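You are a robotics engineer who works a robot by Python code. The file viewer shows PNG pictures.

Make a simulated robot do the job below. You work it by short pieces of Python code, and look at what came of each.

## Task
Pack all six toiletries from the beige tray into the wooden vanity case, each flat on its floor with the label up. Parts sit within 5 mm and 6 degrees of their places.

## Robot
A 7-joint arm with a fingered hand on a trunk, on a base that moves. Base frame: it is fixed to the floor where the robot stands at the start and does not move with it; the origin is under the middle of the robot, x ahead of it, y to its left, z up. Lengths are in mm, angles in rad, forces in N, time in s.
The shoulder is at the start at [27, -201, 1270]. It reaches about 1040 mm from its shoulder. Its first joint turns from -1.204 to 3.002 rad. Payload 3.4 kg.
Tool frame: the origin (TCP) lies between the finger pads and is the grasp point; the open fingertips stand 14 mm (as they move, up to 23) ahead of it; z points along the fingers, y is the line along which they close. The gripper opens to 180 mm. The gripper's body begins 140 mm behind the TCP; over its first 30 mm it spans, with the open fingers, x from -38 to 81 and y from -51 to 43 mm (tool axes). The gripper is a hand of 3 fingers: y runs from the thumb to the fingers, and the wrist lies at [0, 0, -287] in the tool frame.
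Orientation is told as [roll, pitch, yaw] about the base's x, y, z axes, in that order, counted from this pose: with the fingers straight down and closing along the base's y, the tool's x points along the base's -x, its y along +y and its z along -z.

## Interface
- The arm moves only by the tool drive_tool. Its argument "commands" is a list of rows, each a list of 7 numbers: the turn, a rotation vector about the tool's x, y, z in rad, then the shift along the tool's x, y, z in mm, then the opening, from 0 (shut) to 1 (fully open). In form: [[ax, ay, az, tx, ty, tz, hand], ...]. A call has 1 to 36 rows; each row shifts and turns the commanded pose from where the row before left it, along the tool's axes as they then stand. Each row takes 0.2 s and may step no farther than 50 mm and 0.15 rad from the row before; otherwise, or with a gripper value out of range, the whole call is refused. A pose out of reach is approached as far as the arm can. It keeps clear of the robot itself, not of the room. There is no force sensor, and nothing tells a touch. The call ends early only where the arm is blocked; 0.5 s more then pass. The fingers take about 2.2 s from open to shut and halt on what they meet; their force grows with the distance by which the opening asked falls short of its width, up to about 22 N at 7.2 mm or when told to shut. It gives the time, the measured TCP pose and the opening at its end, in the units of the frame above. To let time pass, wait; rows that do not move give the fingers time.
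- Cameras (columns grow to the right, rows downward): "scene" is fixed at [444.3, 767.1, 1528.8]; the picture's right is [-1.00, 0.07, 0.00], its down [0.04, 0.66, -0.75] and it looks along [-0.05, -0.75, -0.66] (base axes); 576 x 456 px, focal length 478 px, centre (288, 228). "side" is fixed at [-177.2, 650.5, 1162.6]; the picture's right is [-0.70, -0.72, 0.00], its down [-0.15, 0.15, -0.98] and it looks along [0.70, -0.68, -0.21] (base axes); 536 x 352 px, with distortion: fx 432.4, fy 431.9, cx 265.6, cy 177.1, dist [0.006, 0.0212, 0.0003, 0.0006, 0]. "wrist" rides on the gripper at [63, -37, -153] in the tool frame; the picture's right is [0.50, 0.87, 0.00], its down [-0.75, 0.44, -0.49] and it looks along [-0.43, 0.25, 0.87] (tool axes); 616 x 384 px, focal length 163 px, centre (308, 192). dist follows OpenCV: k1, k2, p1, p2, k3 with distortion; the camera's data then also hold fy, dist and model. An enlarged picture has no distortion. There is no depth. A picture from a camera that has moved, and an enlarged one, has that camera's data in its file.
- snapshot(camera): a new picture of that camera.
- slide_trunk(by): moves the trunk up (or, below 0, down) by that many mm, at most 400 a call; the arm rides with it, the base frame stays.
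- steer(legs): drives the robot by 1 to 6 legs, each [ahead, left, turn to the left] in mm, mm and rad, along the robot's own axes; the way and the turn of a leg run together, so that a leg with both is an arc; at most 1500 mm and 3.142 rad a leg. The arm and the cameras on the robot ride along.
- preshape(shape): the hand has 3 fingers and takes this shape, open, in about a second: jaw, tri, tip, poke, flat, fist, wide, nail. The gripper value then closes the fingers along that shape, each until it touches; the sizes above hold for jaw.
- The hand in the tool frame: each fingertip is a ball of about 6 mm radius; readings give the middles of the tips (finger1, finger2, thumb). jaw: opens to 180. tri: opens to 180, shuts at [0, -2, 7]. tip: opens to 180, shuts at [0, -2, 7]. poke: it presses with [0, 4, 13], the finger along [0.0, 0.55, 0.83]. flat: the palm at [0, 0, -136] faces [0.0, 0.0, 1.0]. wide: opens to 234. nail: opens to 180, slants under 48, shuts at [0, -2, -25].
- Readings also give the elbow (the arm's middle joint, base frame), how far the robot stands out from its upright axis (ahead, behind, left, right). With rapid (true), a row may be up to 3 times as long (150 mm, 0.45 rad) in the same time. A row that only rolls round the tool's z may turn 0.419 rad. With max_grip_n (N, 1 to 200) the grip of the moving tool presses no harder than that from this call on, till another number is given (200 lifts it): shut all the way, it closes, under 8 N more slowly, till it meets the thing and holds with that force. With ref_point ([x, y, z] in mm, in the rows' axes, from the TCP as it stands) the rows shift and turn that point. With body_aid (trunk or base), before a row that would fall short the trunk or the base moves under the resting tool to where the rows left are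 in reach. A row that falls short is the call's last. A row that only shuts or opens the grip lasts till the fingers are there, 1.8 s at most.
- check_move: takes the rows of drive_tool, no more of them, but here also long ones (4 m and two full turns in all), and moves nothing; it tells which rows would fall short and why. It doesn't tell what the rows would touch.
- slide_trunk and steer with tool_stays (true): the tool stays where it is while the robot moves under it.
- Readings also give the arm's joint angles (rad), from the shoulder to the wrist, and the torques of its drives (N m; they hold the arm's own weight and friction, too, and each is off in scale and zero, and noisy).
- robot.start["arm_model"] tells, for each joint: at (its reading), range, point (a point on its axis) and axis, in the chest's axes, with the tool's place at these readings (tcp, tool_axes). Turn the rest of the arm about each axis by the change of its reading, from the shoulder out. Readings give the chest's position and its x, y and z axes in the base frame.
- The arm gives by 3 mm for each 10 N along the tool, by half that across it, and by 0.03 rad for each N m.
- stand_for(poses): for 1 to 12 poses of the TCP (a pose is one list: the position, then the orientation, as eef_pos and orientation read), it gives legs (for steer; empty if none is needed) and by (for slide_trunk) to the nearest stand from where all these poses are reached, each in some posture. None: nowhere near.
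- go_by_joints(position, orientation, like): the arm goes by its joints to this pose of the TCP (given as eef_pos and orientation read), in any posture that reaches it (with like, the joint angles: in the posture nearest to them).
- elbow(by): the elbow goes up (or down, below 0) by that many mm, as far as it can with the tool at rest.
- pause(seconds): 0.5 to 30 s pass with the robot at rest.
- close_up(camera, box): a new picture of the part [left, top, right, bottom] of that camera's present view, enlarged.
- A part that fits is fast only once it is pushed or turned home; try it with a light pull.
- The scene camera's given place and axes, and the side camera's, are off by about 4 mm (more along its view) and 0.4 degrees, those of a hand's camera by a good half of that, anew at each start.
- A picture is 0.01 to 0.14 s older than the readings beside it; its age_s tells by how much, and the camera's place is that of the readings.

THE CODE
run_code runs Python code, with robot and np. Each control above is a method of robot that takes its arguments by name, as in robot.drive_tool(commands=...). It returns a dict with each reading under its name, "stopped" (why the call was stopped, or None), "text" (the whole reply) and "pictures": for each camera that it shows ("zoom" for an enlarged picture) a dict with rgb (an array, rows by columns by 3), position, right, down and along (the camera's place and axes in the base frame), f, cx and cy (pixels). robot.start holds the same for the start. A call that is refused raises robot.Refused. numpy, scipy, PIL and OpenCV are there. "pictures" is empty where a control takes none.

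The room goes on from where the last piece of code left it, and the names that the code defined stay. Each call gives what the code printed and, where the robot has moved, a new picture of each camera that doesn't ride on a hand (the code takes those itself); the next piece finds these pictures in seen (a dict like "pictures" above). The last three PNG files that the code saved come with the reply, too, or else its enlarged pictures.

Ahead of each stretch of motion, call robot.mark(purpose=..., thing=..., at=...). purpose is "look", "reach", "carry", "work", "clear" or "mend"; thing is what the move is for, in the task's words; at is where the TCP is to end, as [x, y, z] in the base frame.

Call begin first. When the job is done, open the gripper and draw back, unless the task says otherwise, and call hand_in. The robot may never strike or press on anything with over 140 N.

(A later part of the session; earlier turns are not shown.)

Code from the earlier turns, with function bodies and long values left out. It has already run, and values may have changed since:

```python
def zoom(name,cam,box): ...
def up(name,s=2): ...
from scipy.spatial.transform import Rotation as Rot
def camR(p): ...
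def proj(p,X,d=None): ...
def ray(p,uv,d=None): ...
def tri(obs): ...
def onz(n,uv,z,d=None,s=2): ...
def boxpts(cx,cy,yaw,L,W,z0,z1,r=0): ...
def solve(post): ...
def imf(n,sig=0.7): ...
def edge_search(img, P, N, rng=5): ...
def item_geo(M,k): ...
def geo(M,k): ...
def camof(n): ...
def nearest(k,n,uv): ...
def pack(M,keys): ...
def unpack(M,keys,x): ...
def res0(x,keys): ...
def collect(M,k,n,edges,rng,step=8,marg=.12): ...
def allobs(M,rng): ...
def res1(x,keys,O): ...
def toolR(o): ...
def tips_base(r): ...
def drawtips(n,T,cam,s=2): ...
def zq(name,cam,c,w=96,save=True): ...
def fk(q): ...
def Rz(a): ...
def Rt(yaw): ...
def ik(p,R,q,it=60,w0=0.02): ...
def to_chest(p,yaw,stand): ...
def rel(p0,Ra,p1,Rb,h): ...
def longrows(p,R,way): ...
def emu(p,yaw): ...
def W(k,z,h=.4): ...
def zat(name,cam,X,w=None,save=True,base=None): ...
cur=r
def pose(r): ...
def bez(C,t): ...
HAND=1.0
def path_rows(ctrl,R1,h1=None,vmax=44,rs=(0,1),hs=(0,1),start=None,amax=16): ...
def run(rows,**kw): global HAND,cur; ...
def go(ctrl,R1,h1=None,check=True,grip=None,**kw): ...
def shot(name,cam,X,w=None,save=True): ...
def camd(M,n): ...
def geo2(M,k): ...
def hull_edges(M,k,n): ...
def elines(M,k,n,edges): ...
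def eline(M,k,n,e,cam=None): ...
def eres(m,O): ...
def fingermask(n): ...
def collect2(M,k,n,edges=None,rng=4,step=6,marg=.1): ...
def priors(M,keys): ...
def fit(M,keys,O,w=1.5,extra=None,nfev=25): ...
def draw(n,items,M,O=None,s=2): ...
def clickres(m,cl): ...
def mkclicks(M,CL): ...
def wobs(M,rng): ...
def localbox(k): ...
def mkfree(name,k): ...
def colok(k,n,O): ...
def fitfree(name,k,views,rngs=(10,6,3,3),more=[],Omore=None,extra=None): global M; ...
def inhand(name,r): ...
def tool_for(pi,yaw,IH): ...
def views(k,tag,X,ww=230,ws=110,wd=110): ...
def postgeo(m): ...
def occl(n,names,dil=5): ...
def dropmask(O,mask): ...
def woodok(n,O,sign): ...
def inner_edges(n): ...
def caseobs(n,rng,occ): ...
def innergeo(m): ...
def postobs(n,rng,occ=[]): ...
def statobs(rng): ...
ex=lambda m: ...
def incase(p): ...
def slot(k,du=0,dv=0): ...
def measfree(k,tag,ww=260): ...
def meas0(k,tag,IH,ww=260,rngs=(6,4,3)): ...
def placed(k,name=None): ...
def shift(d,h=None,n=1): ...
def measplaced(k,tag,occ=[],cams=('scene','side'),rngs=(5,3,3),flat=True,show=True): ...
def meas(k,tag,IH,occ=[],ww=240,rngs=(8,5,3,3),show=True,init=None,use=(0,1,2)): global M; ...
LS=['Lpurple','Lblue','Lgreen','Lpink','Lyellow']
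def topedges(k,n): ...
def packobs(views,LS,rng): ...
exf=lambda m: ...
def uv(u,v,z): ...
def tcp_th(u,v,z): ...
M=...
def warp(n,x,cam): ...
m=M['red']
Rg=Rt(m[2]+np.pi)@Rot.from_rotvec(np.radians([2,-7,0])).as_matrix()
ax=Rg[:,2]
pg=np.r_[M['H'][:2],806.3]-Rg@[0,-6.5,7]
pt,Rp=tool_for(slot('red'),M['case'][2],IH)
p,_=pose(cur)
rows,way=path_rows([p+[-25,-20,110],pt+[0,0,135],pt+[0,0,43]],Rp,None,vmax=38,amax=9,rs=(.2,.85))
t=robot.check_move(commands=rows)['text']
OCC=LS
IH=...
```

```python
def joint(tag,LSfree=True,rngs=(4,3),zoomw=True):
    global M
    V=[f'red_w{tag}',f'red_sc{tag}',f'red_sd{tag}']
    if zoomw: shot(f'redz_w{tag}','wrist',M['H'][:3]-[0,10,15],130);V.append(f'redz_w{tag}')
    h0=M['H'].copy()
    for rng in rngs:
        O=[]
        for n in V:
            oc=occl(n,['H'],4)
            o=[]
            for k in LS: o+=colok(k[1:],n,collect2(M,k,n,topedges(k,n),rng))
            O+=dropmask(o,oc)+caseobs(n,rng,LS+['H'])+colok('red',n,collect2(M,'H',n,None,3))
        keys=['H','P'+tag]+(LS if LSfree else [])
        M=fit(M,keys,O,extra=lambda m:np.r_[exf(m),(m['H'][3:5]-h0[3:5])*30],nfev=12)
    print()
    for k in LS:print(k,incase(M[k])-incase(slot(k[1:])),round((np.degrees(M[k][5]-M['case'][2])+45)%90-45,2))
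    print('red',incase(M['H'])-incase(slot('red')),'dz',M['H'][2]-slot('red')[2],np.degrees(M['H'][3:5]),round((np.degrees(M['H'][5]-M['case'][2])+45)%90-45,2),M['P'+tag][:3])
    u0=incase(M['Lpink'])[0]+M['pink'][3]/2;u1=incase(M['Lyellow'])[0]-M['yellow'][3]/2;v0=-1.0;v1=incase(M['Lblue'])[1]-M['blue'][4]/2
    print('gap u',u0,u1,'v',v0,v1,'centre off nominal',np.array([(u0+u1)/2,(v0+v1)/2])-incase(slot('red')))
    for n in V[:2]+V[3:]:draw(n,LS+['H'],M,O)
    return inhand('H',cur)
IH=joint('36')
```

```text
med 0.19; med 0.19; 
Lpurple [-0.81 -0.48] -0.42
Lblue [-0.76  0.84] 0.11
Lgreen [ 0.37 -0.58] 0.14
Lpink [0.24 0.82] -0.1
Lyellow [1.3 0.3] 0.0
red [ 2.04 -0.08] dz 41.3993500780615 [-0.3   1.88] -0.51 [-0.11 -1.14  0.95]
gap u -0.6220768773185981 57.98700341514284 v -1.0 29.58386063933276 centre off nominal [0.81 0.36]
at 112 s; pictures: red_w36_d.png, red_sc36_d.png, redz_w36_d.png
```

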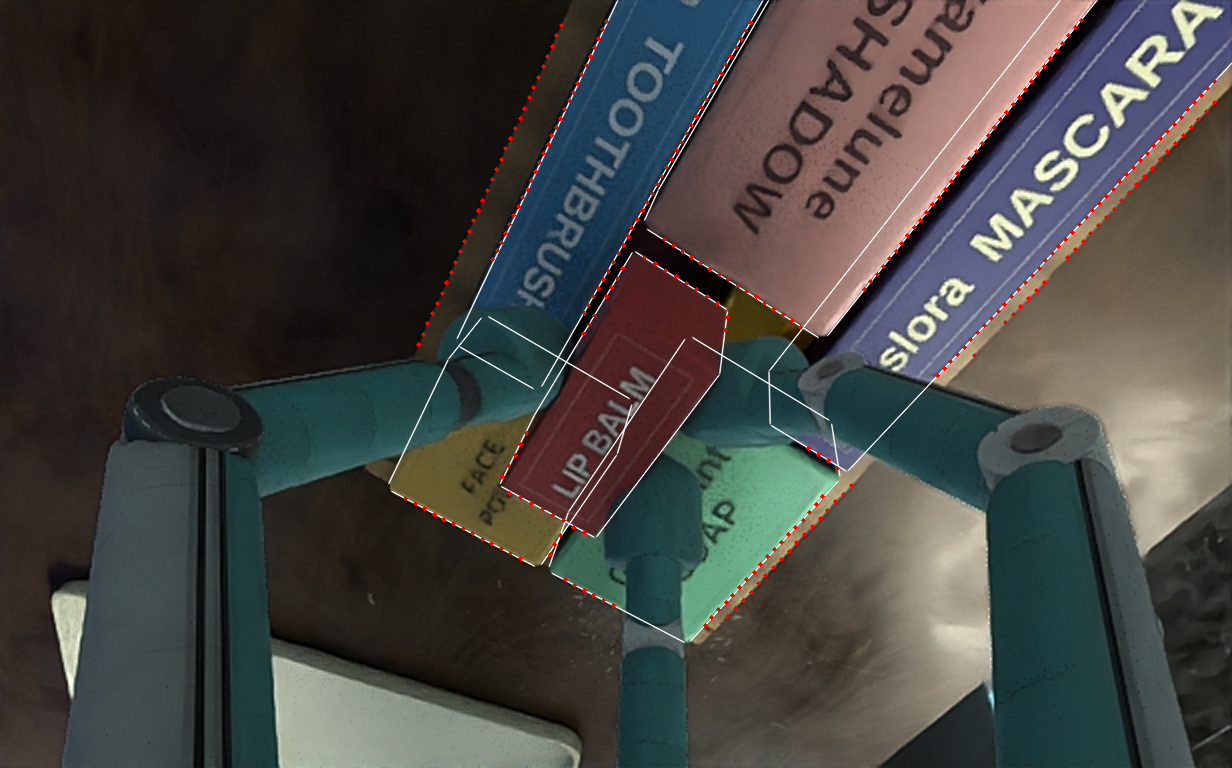

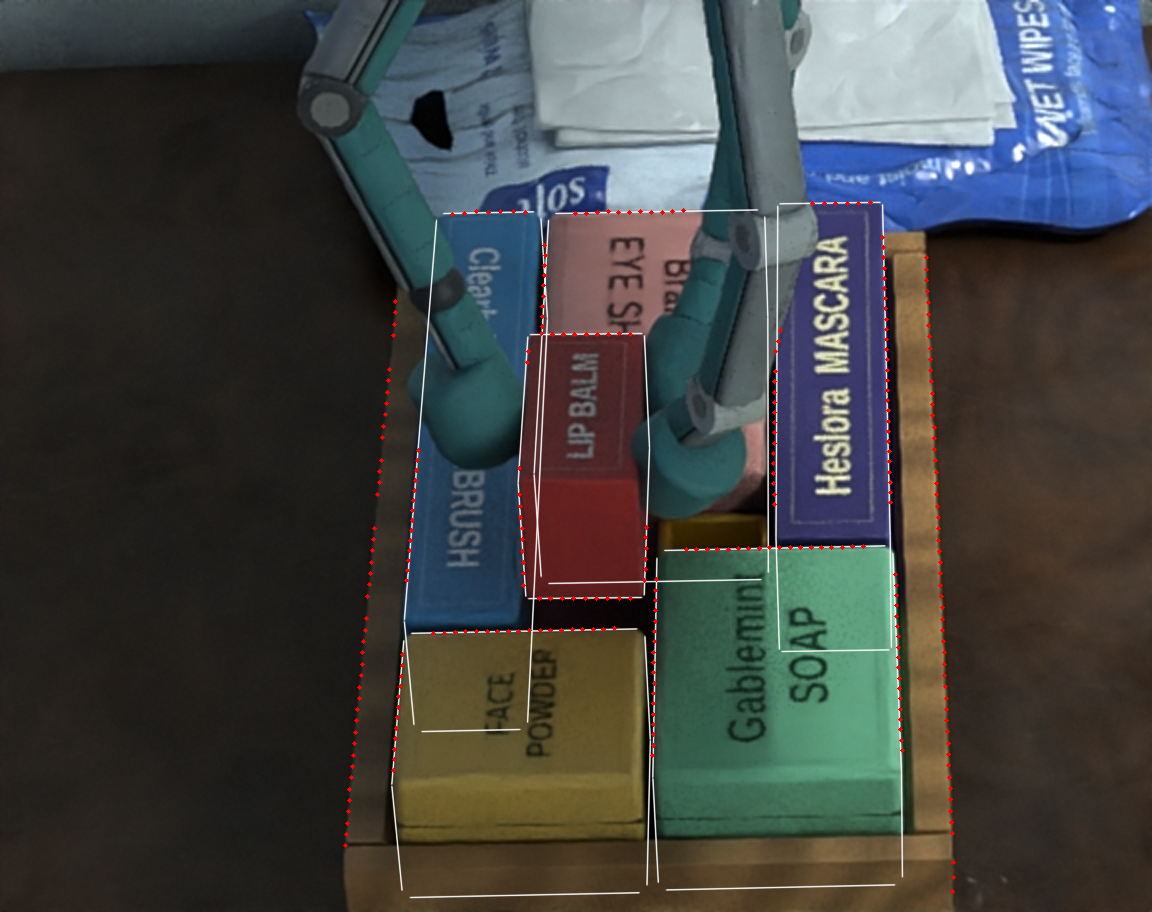

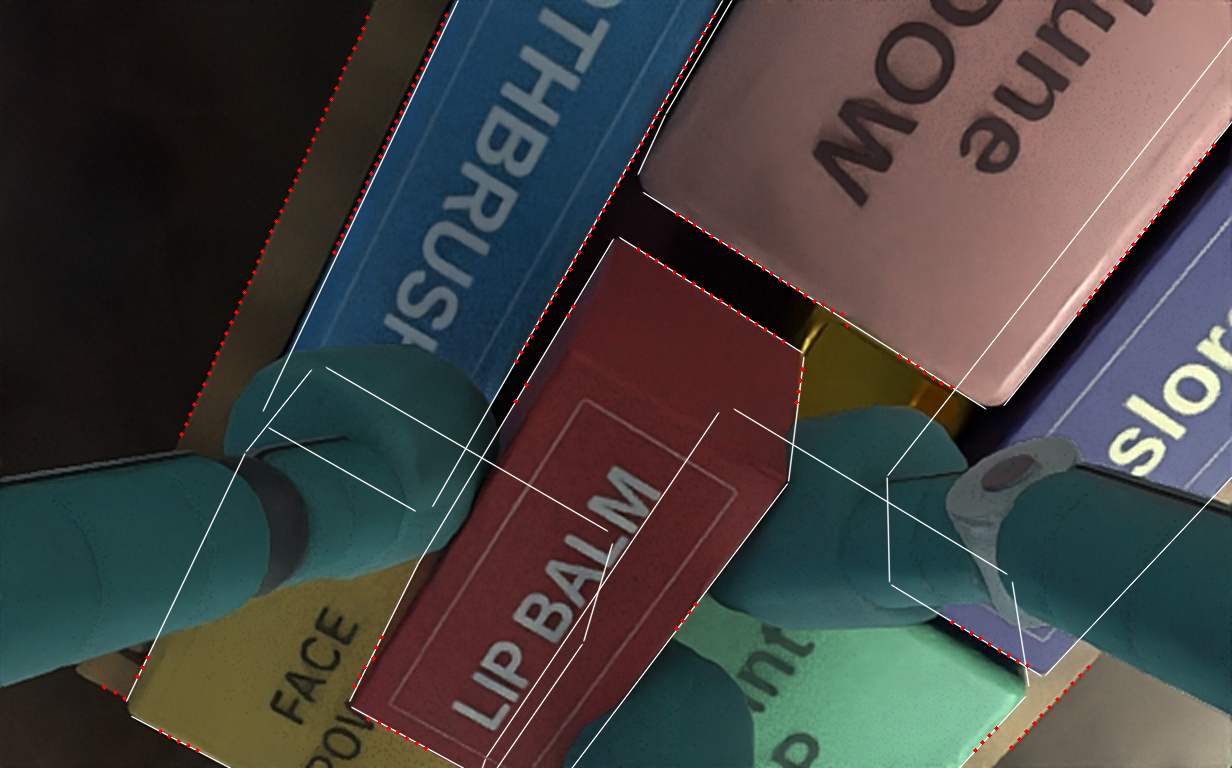

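```python
pt,Rp=tool_for(slot('red',0.8,.3),M['case'][2],IH);p,_=pose(cur)
go([np.r_[pt[:2],pt[2]+40.5],np.r_[pt[:2],pt[2]+39],pt+[0,0,25]],Rp,None,vmax=5,amax=2.2,rs=(0,.35));
IH=meas('red','37',IH,occ=OCC,ww=260,rngs=(5,3,3),show=False)
IH=joint('37',LSfree=False);print(tips_base(cur))
p,R=pose(cur)
for h in(.22,.24,.26):
    r_=6.2+89*h
    print(h,[(incase(q).round(1).tolist(),round(q[2]-p[2],1)) for q in p+np.array([[.866*r_,r_/2,7.2],[-.866*r_,r_/2,7.2],[0,-r_,7.2]])@R.T])
```

```text
t 113.2 stopped None pos [454.1, -161.6, 848.2] ori [-4.7  -9.28 88.81] gap 30.6 
 tips [[10.6, 8.5, 5.0], [-11.6, 7.9, 4.8], [-0.1, -23.9, 6.7]] 
 q [1.581, 2.222, -1.913, 1.953, -1.559, 1.11, 0.248] elbow [112.3, -325.0, 1246.9]
med 0.21; med 0.16; med 0.15; med 0.17; med 0.17; 
 H [ 464.76 -158.48  832.59] [-0.9   0.69 87.95]
P [-0.66 -0.25 -0.22] [-0.05  0.1   0.03] in hand [-0.78 -9.26 16.76]
off slot u,v [1.03 1.25] dz 24.525886633818004 dyaw 0.28982075472522695
med 0.22; med 0.21; 
Lpurple [-0.81 -0.48] -0.42
Lblue [-0.76  0.84] 0.11
Lgreen [ 0.37 -0.58] 0.14
Lpink [0.24 0.82] -0.1
Lyellow [1.3 0.3] 0.0
red [1.17 1.18] dz 24.741901601141535 [-0.53  0.11] 0.18 [-0.64  0.11 -0.68]
gap u -0.6220768773185981 57.98700341514284 v -1.0 29.58386063933276 centre off nominal [0.81 0.36]
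[[ 445.84 -170.98  840.89]
 [ 446.88 -149.12  844.71]
 [ 478.48 -161.25  843.56]]
0.22 [([4.4, -7.2], np.float64(-11.7)), ([48.5, -8.1], np.float64(-4.5)), ([26.7, 30.9], np.float64(-5.0))]
0.24 [([2.9, -8.0], np.float64(-12.0)), ([50.0, -9.0], np.float64(-4.3)), ([26.7, 32.7], np.float64(-4.9))]
0.26 [([1.3, -8.9], np.float64(-12.4)), ([51.5, -9.9], np.float64(-4.2)), ([26.7, 34.5], np.float64(-4.7))]
at 113 s; pictures: scene, side, red_w37_d.png, red_sc37_d.png, redz_w37_d.png
```

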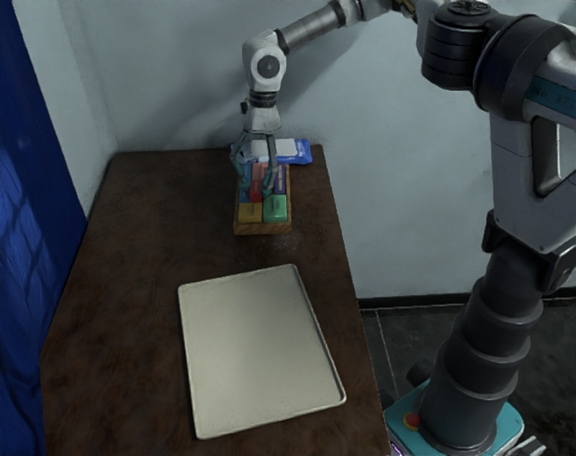

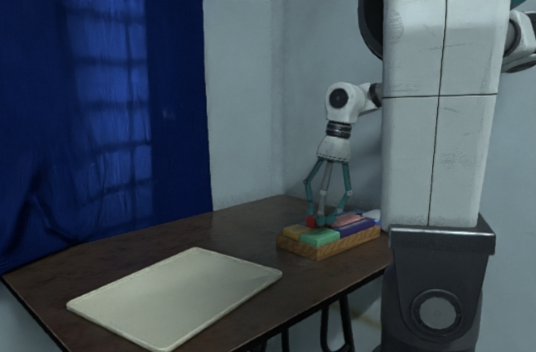

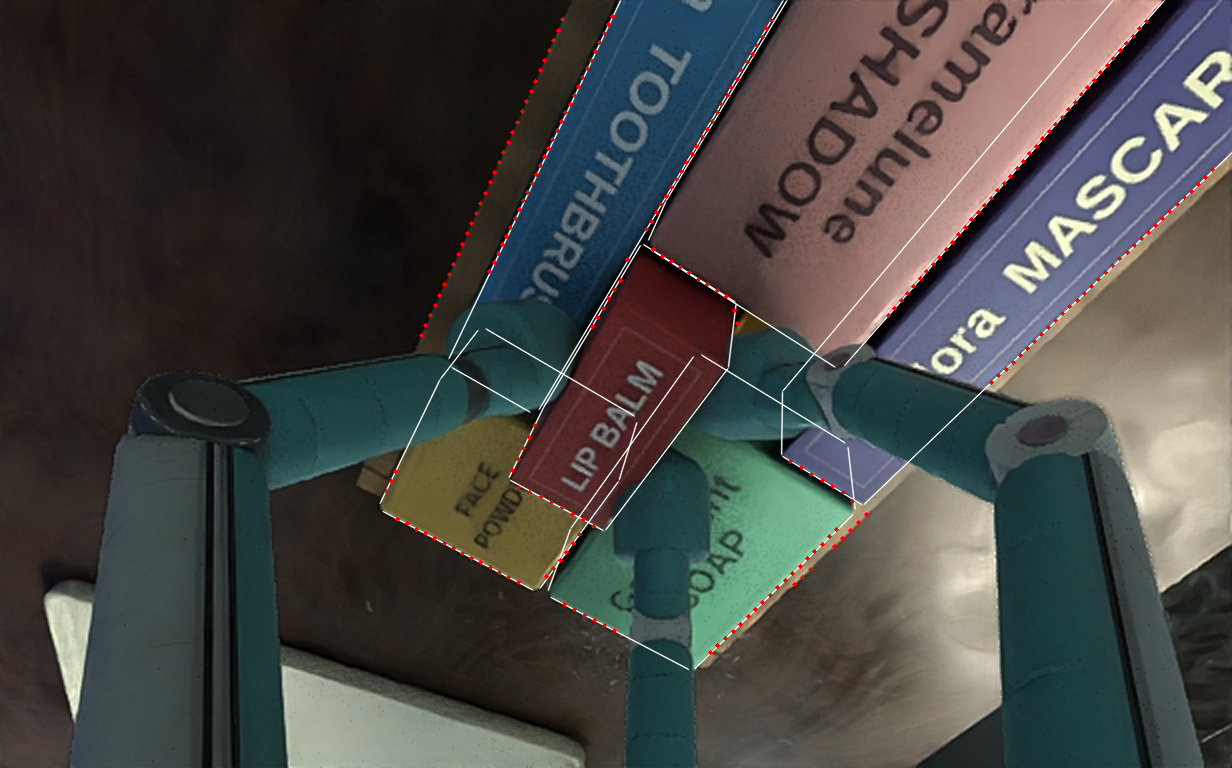

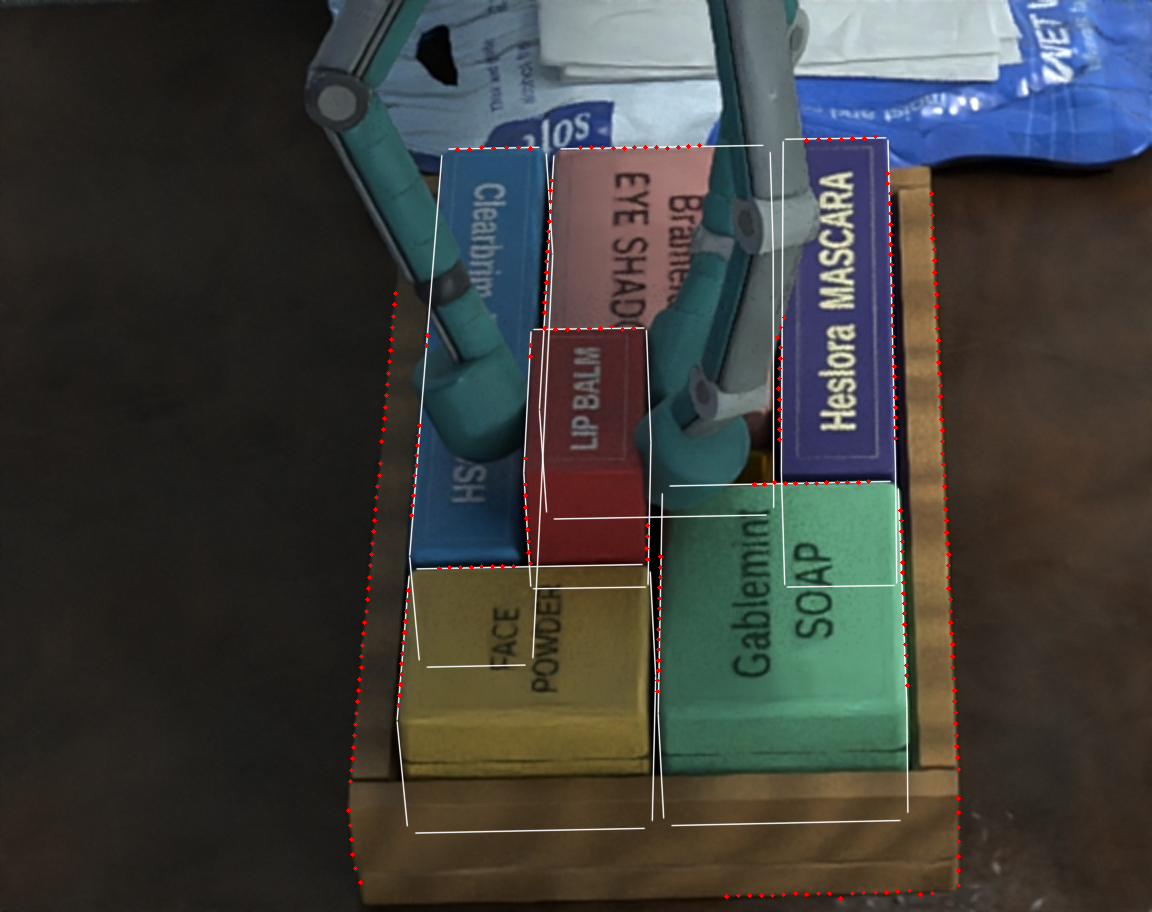

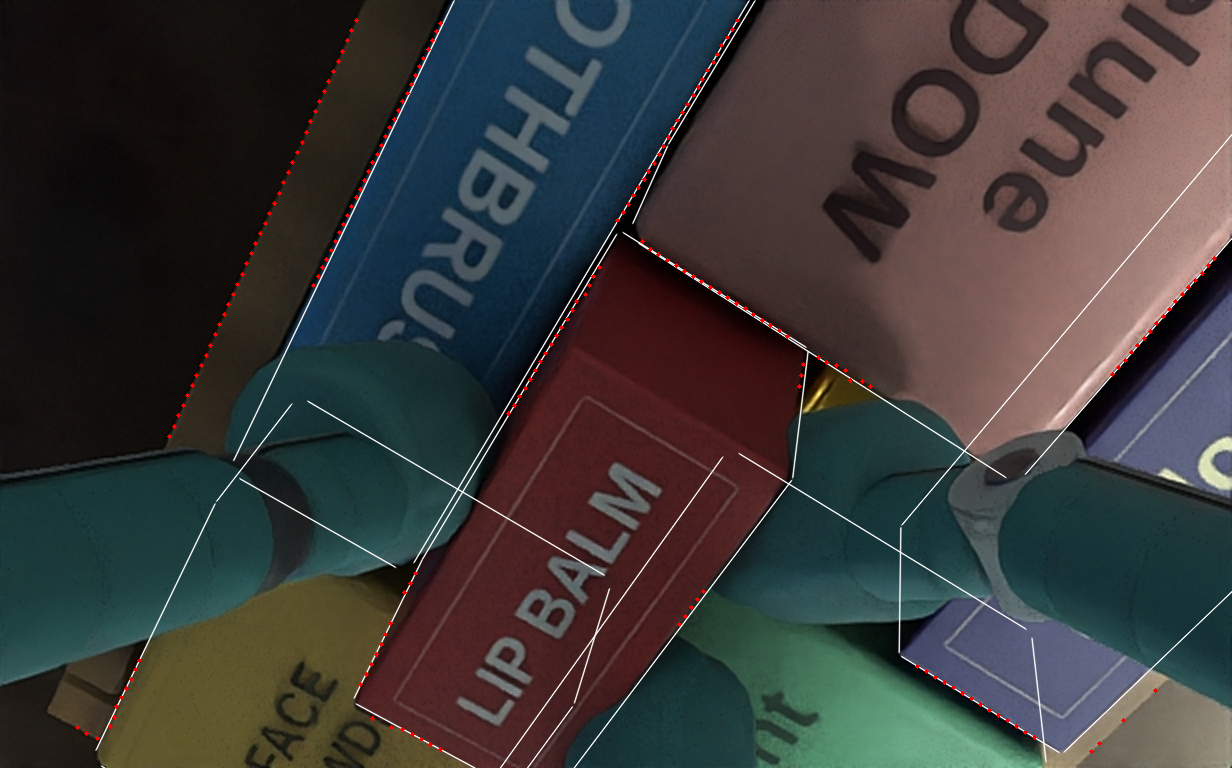

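```python
print(HAND, pose(cur)[0] if isinstance(pose(cur),tuple) else pose(cur))
print(tips_base(cur))
print(placed('red'))
```

```text
0.08 [ 454.1 -161.6  848.2]
[[ 445.84 -170.98  840.89]
 [ 446.88 -149.12  844.71]
 [ 478.48 -161.25  843.56]]
None
at 113 s; pictures: none, as the robot has not moved
```

```python
robot.mark(purpose='carry',thing='lip balm',at=[453.3,-161.6,837.7])
run(shift([-0.8,0,-3])+shift([0,0,-7.5],n=3))
print(tips_base(cur))
IH=meas('red','38',IH,occ=LS)
```

```text
t 114.3 stopped None pos [454.6, -161.8, 838.0] ori [-4.7  -9.28 88.81] gap 30.6 
 tips [[10.6, 8.5, 5.0], [-11.6, 7.9, 4.8], [-0.1, -23.9, 6.7]] 
 q [1.581, 2.215, -1.939, 1.946, -1.567, 1.084, 0.246] elbow [114.8, -326.3, 1245.2]
[[ 446.34 -171.18  830.69]
 [ 447.38 -149.32  834.51]
 [ 478.98 -161.45  833.36]]
med 0.19; med 0.2; med 0.2; med 0.21; med 0.2; med 0.22; 
 H [ 464.69 -158.41  823.7 ] [-1.12 -0.67 89.54]
P [-0.35 -0.22 -0.09] [-0.04  0.05  0.02] in hand [-1.25 -8.78 15.46]
off slot u,v [1.09 1.17] dz 15.639977282675432 dyaw 1.8744153033806157
at 114 s; pictures: scene, side, red_w38_d.png, red_sc38_d.png, red_sd38_d.png
```

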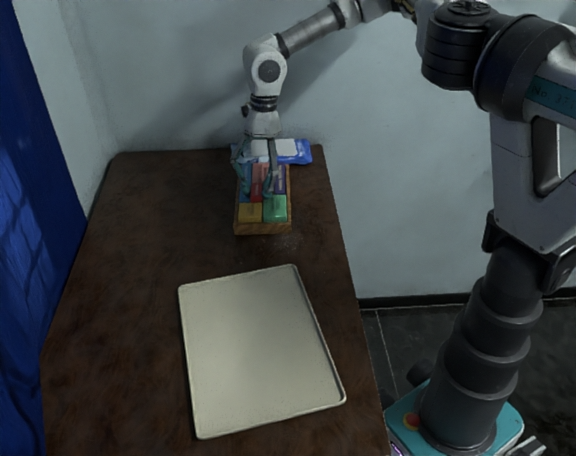

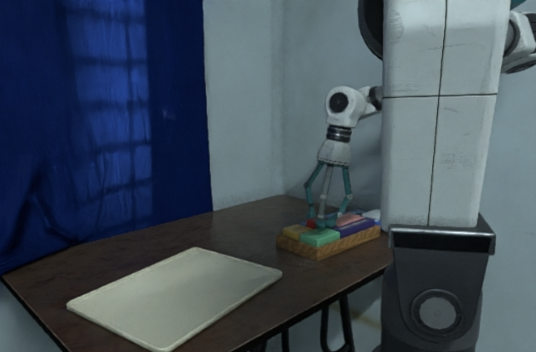

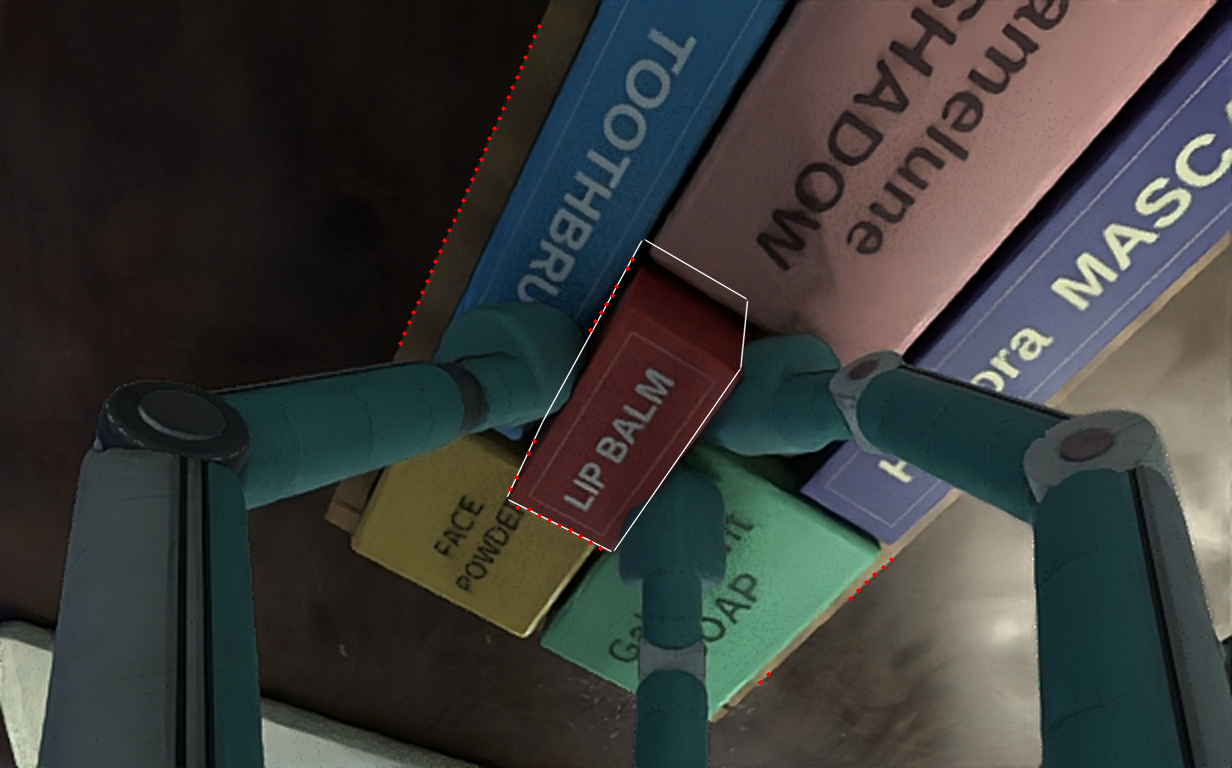

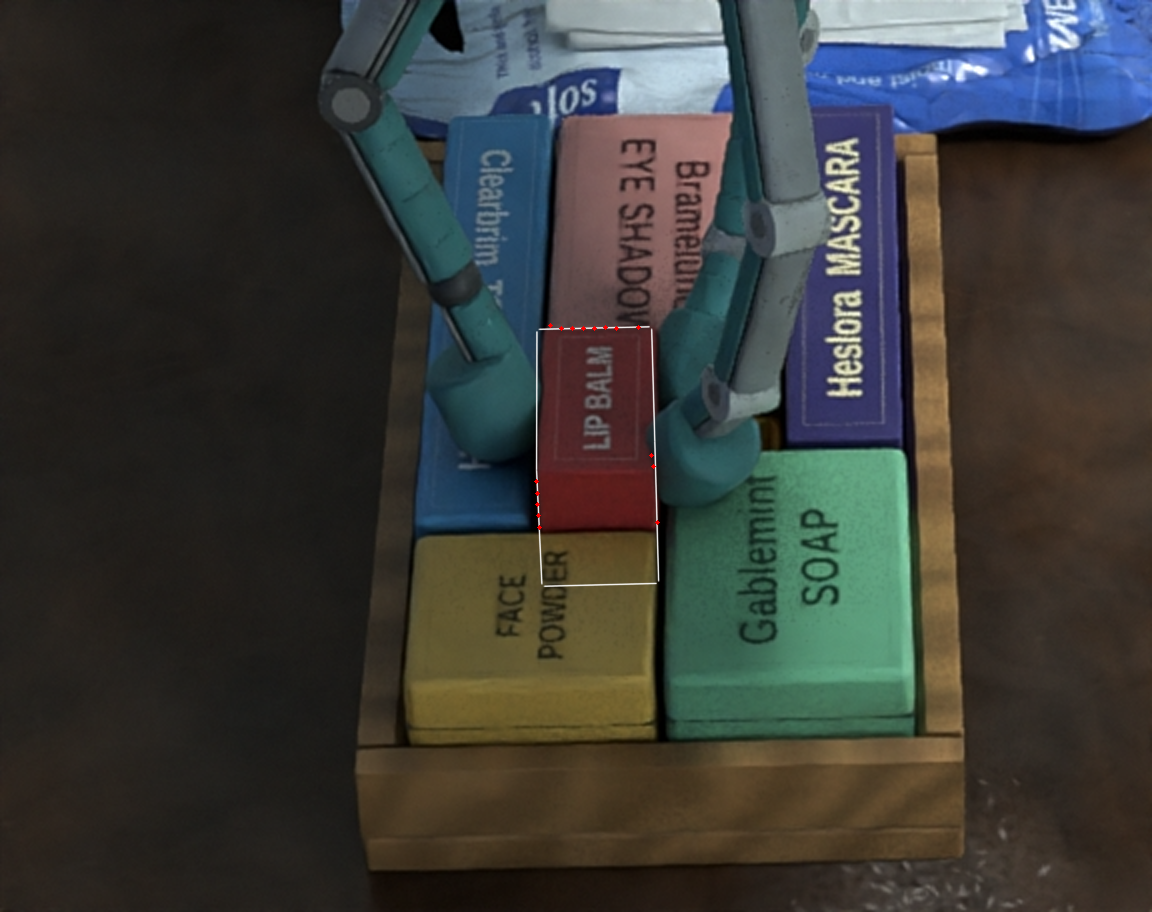

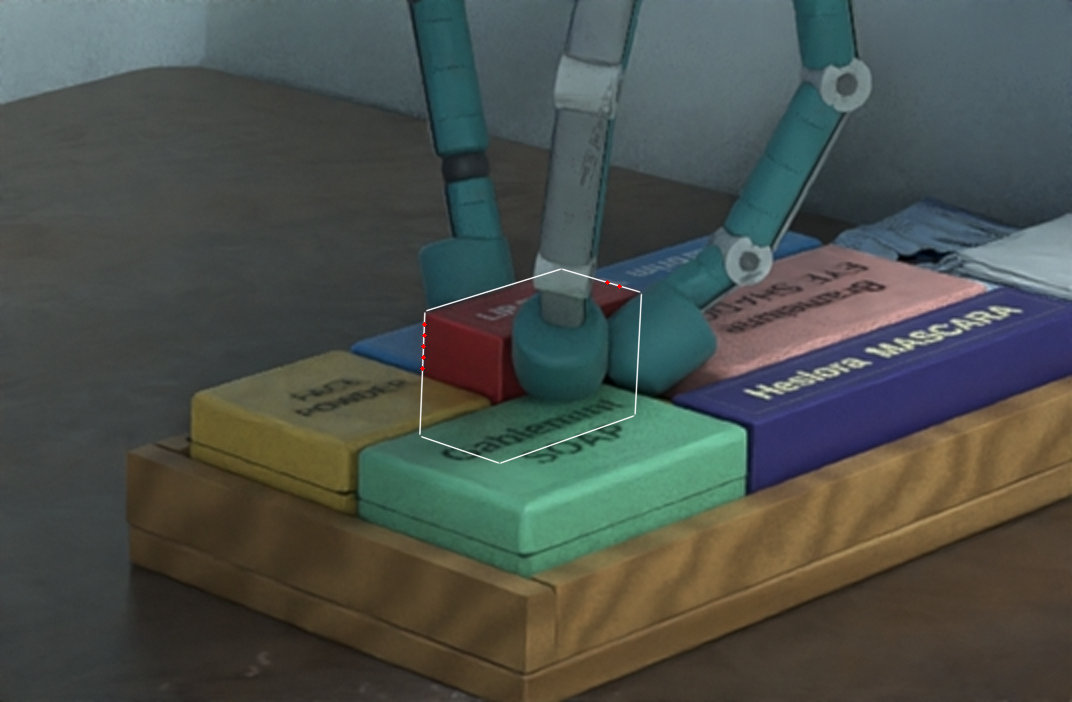

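```python
robot.mark(purpose='clear',thing='lip balm',at=[454.6,-161.8,838.0])
run([[0,0,0,0,0,0,0.23]]*2)
placed('red');measplaced('red','39',flat=False)
shot('w39','wrist',M['Lred'][:3],260)
```

```text
t 115.7 stopped None pos [453.7, -161.8, 838.5] ori [-4.81 -9.28 88.81] gap 42.2 
 tips [[14.9, 11.4, 4.8], [-15.5, 11.7, 4.6], [0.1, -30.8, 6.7]] 
 q [1.581, 2.213, -1.943, 1.944, -1.567, 1.08, 0.246] elbow [116.4, -326.2, 1243.4]
med 0.15; med 0.21; med 0.2; 
 red off slot u,v [-2.21  1.24] dz 0.5 tilt [ 0.57 -0.45] dyaw 0.15
at 116 s; pictures: scene, side, Lred_sc39_d.png, Lred_sd39_d.png, w39_u.png
```

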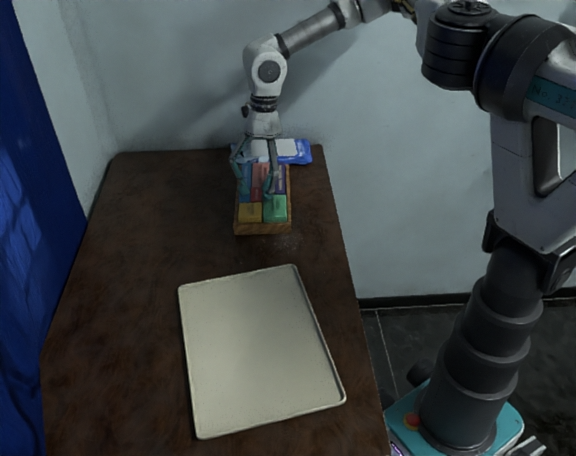

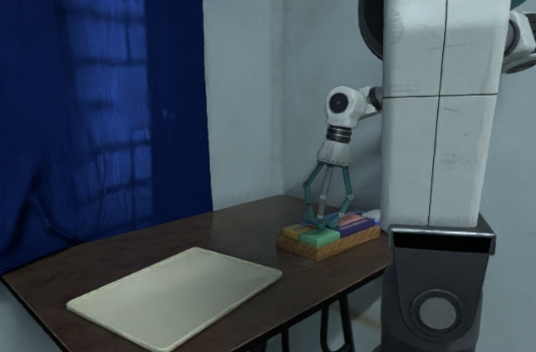

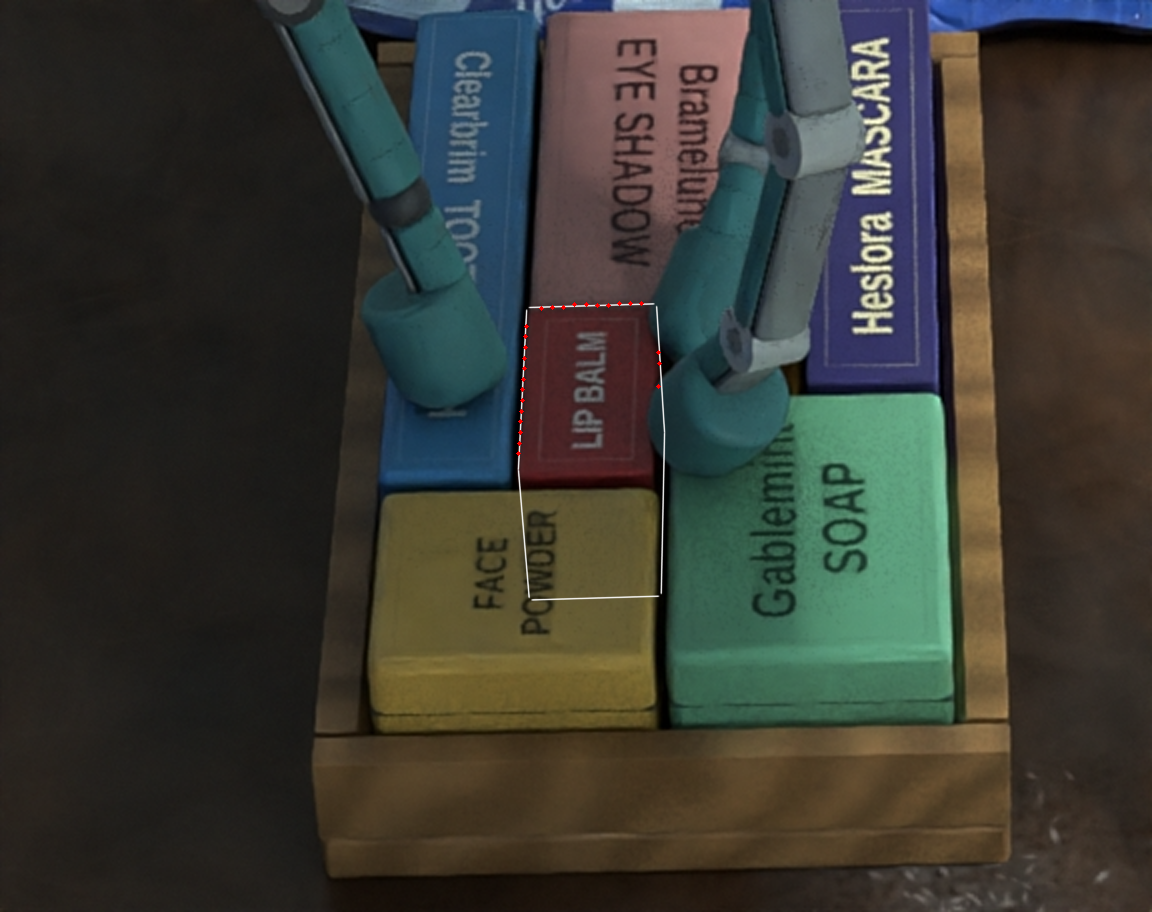

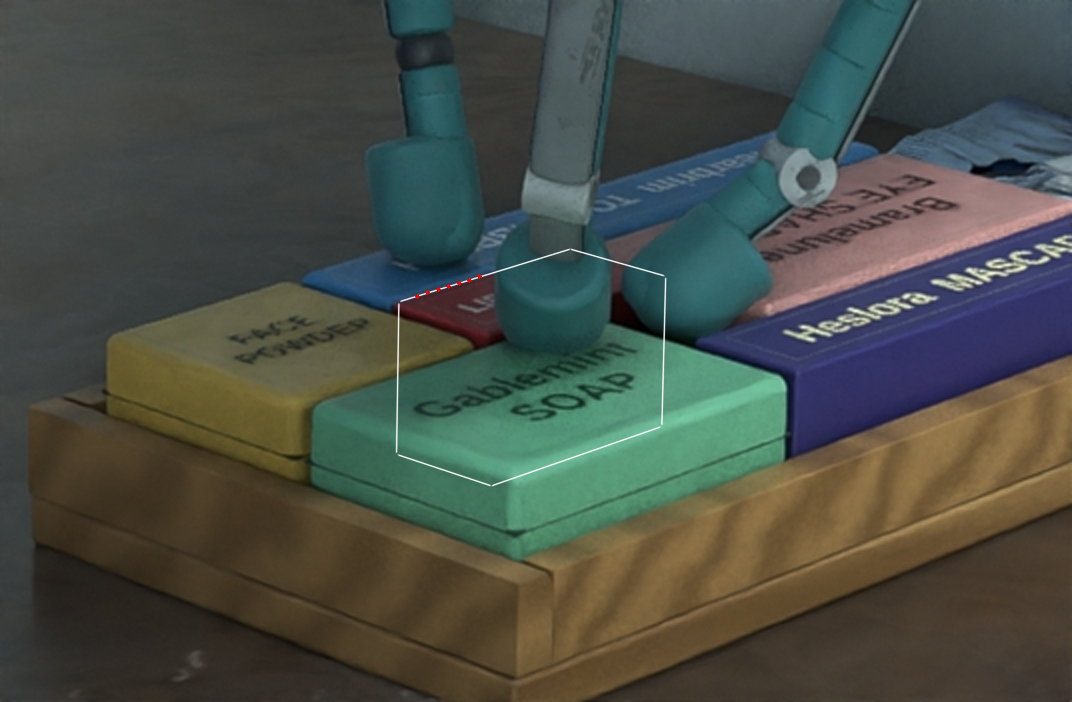

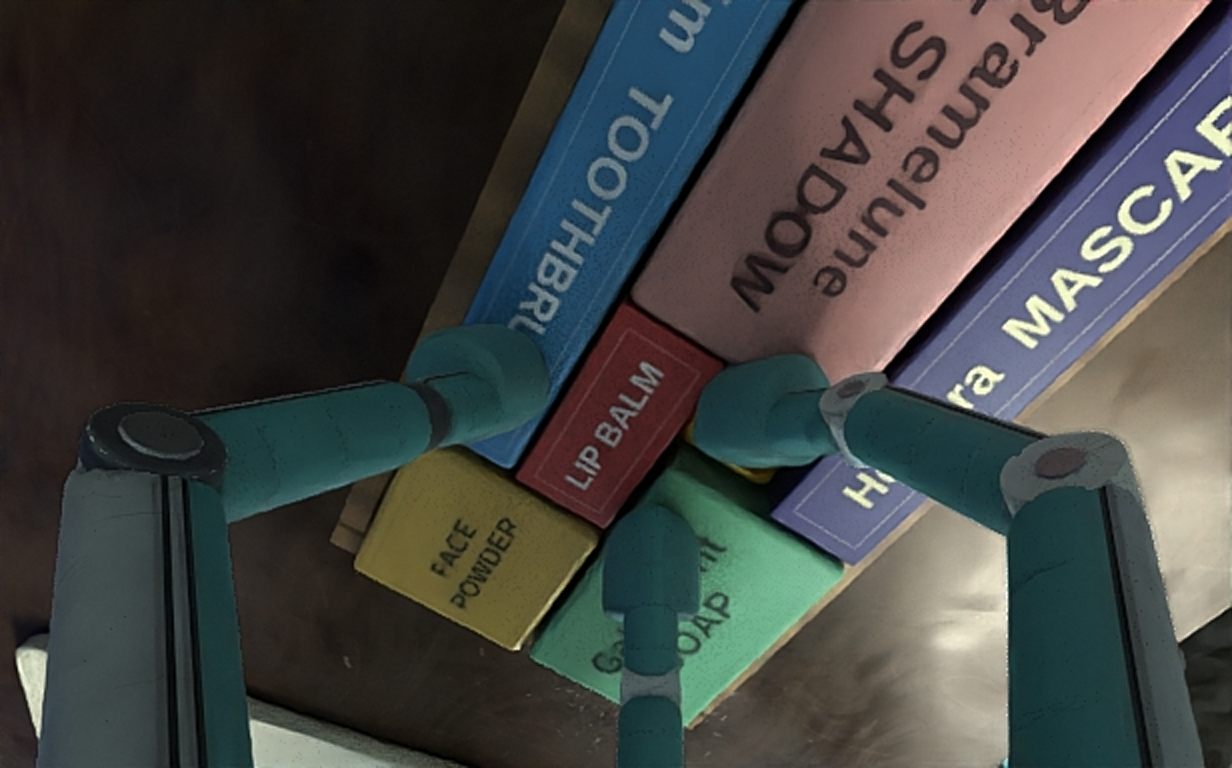

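```python
p,R=pose(cur)
end=p+np.array([-15,0,150])
robot.mark(purpose='clear',thing='lip balm',at=[float(x) for x in end])
rows=shift([0,0,8],h=0.23)+shift([0,0,18],h=0.25)+shift([-2,0,30],h=0.36)+shift([-4,0,34],h=0.47)+shift([-4,0,30],h=0.58)+shift([-3,0,20],h=0.68)+shift([-2,0,10],h=0.75)
print(robot.check_move(commands=rows)['text'])
run(rows)
c=M['case']
X=uv(0,0,820)
shot('fin_w40','wrist',X,300);shot('fin_sc40','scene',X,110);shot('fin_sd40','side',X,120)
```

```text
every row is in reach
fingertips at the last pose, as now bent (base frame): [[427.0, -176.0, 979.0], [428.0, -146.0, 984.0], [471.0, -162.0, 983.0]]
t 117.7 stopped None pos [439.2, -162.1, 987.8] ori [-4.81 -9.28 88.81] gap 132.4 
 tips [[62.7, 34.4, 7.2], [-61.9, 35.2, 8.7], [-0.7, -73.2, 6.8]] 
 q [1.52, 2.323, -1.538, 2.053, -1.407, 1.4, 0.265] elbow [75.3, -321.8, 1284.6]
at 118 s; pictures: scene, side, fin_w40_u.png, fin_sc40_u.png, fin_sd40_u.png
```

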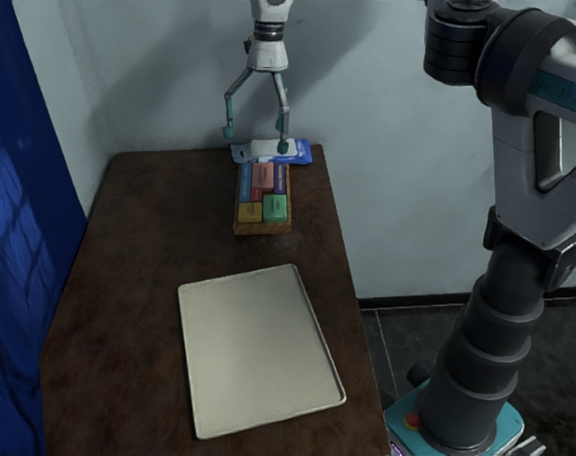

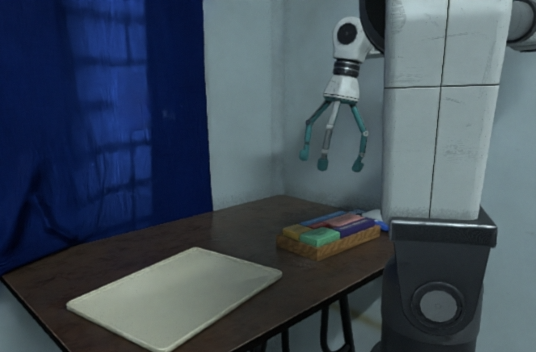

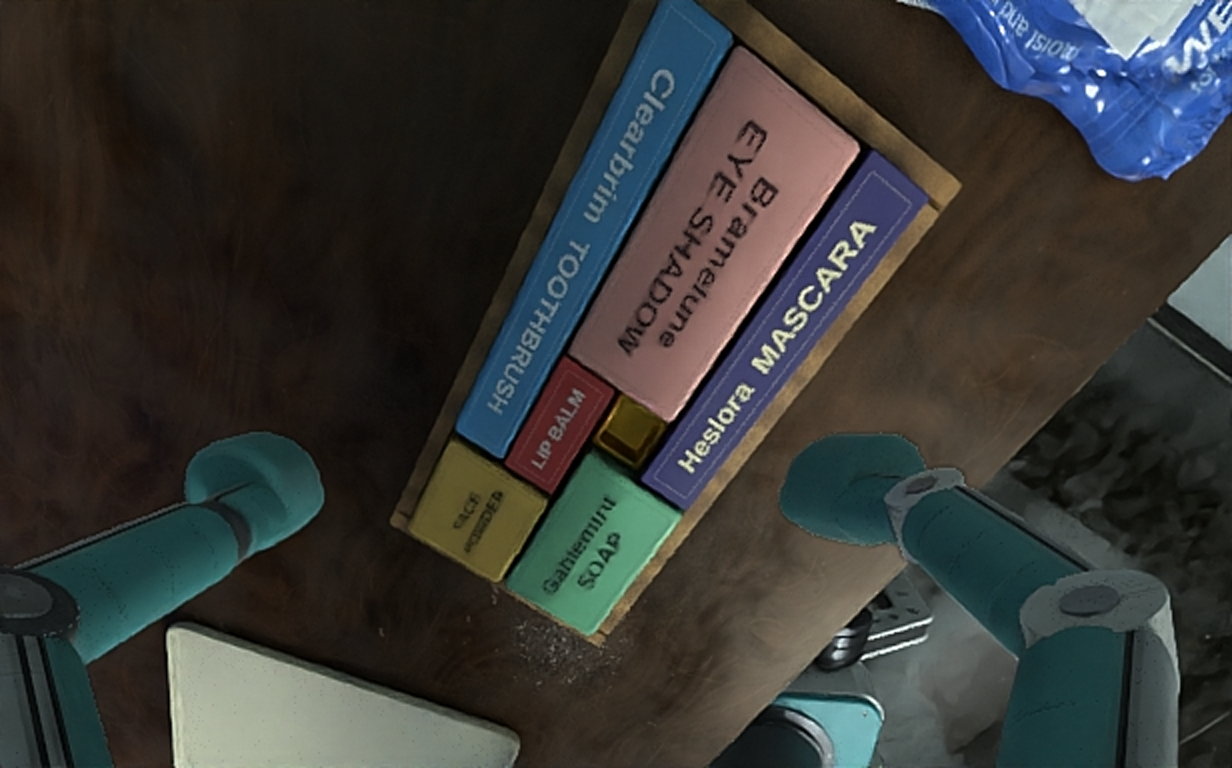

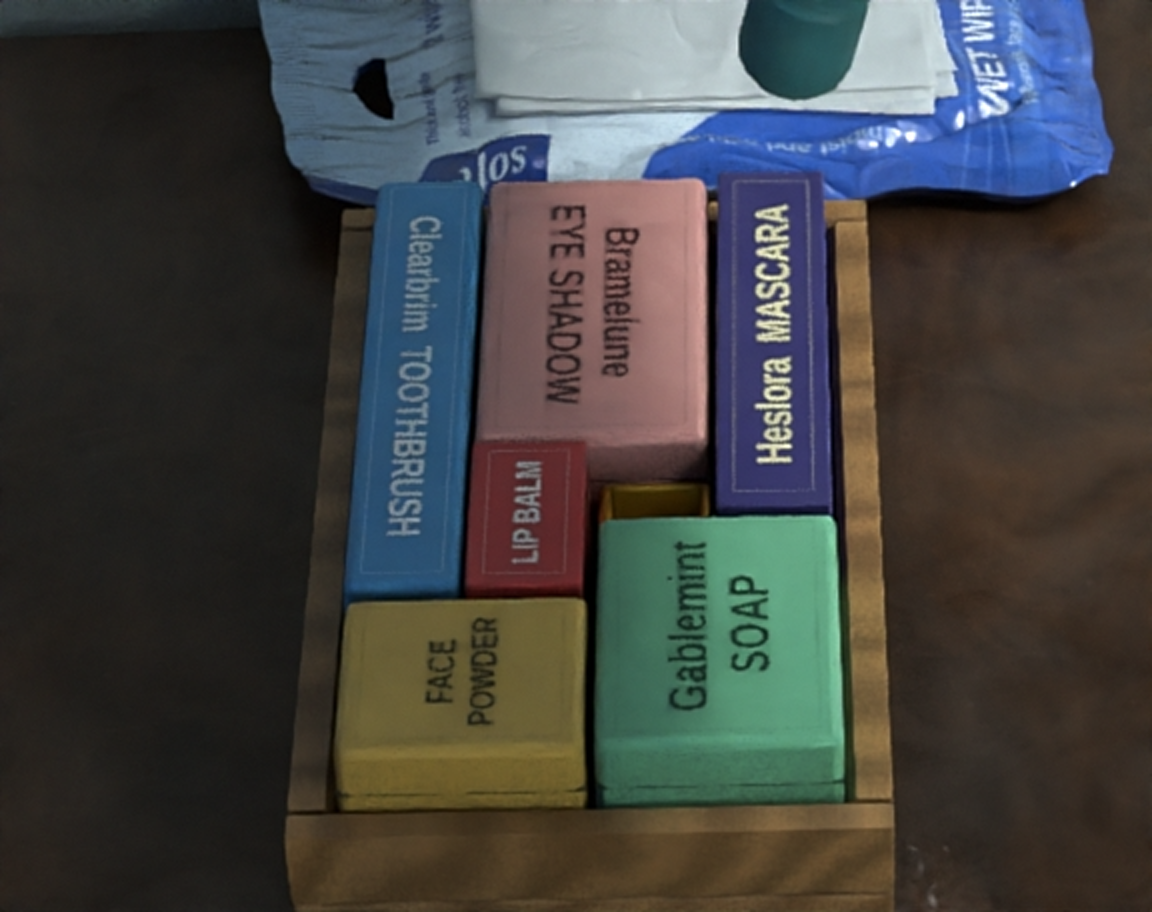

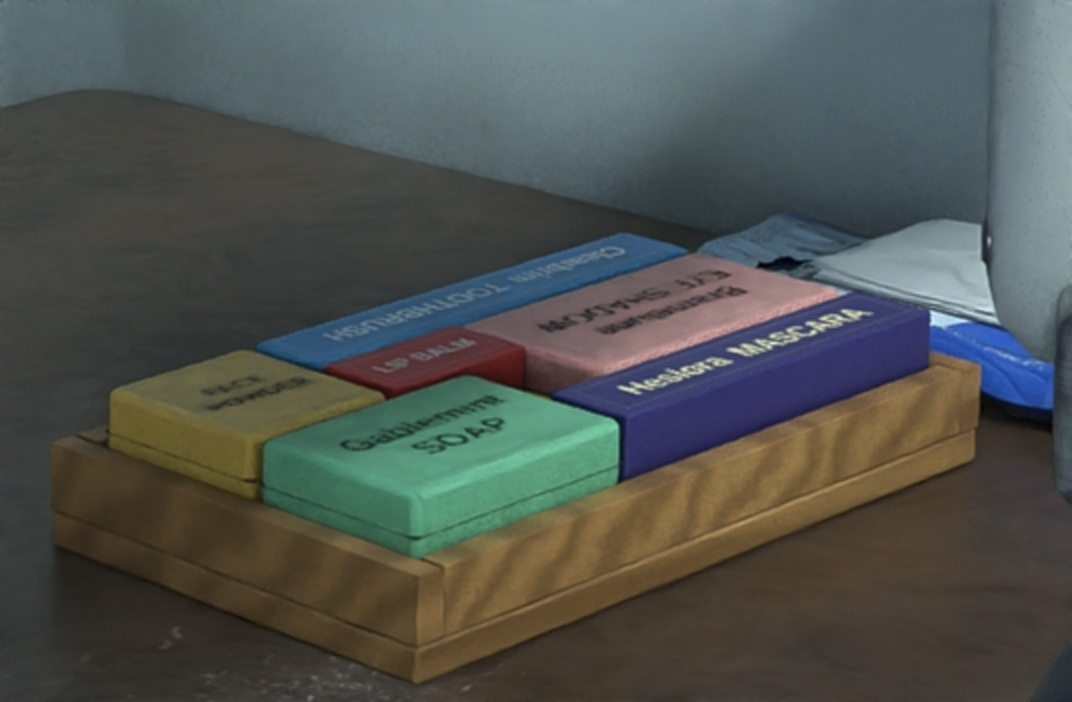

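```python
LA=list(dict.fromkeys(LS+['Lred']))
M['P40']=np.zeros(6)
V=['fin_w40','fin_sc40','fin_sd40']
try:
    for rng in (5,4): M=fit(M,['P40'],caseobs(V[0],rng,LA),nfev=10)
    M0={k:M[k].copy() for k in LA}
    for rng in (4,3):
        O=packobs(V,LA,rng)
        M=fit(M,LA+['P40'],O,extra=lambda m:np.concatenate([np.r_[(m[k][:3]-M0[k][:3])*0.05,(m[k][3:6]-M0[k][3:6])*2] for k in LA]),nfev=15)
    print()
    for k in LA: print(k,'off',incase(M[k])-incase(slot(k[1:])),'dz',round(M[k][2]-slot(k[1:])[2],2),'tilt',np.degrees(M[k][3:5]),'dyaw',round((np.degrees(M[k][5]-M['case'][2])+45)%90-45,2))
    for n in V: draw(n,LA,M,O)
except Exception as e:
    import traceback;traceback.print_exc()
```

```text
med 0.2; med 0.21; med 0.19; med 0.19; 
Lpurple off [-0.94  0.15] dz -0.27 tilt [-0.57  0.07] dyaw -0.51
Lblue off [-1.08  1.14] dz -0.14 tilt [-0.62 -0.09] dyaw -0.05
Lgreen off [ 0.48 -0.56] dz -0.12 tilt [-0.16  0.48] dyaw -0.03
Lpink off [-0.3   0.94] dz -0.57 tilt [0.45 0.29] dyaw -0.2
Lyellow off [1.36 0.21] dz 0.1 tilt [ 0.09 -0.14] dyaw 0.13
Lred off [-2.22  2.63] dz -0.09 tilt [0.15 0.15] dyaw -0.26
at 118 s; pictures: fin_w40_d.png, fin_sc40_d.png, fin_sd40_d.png
```

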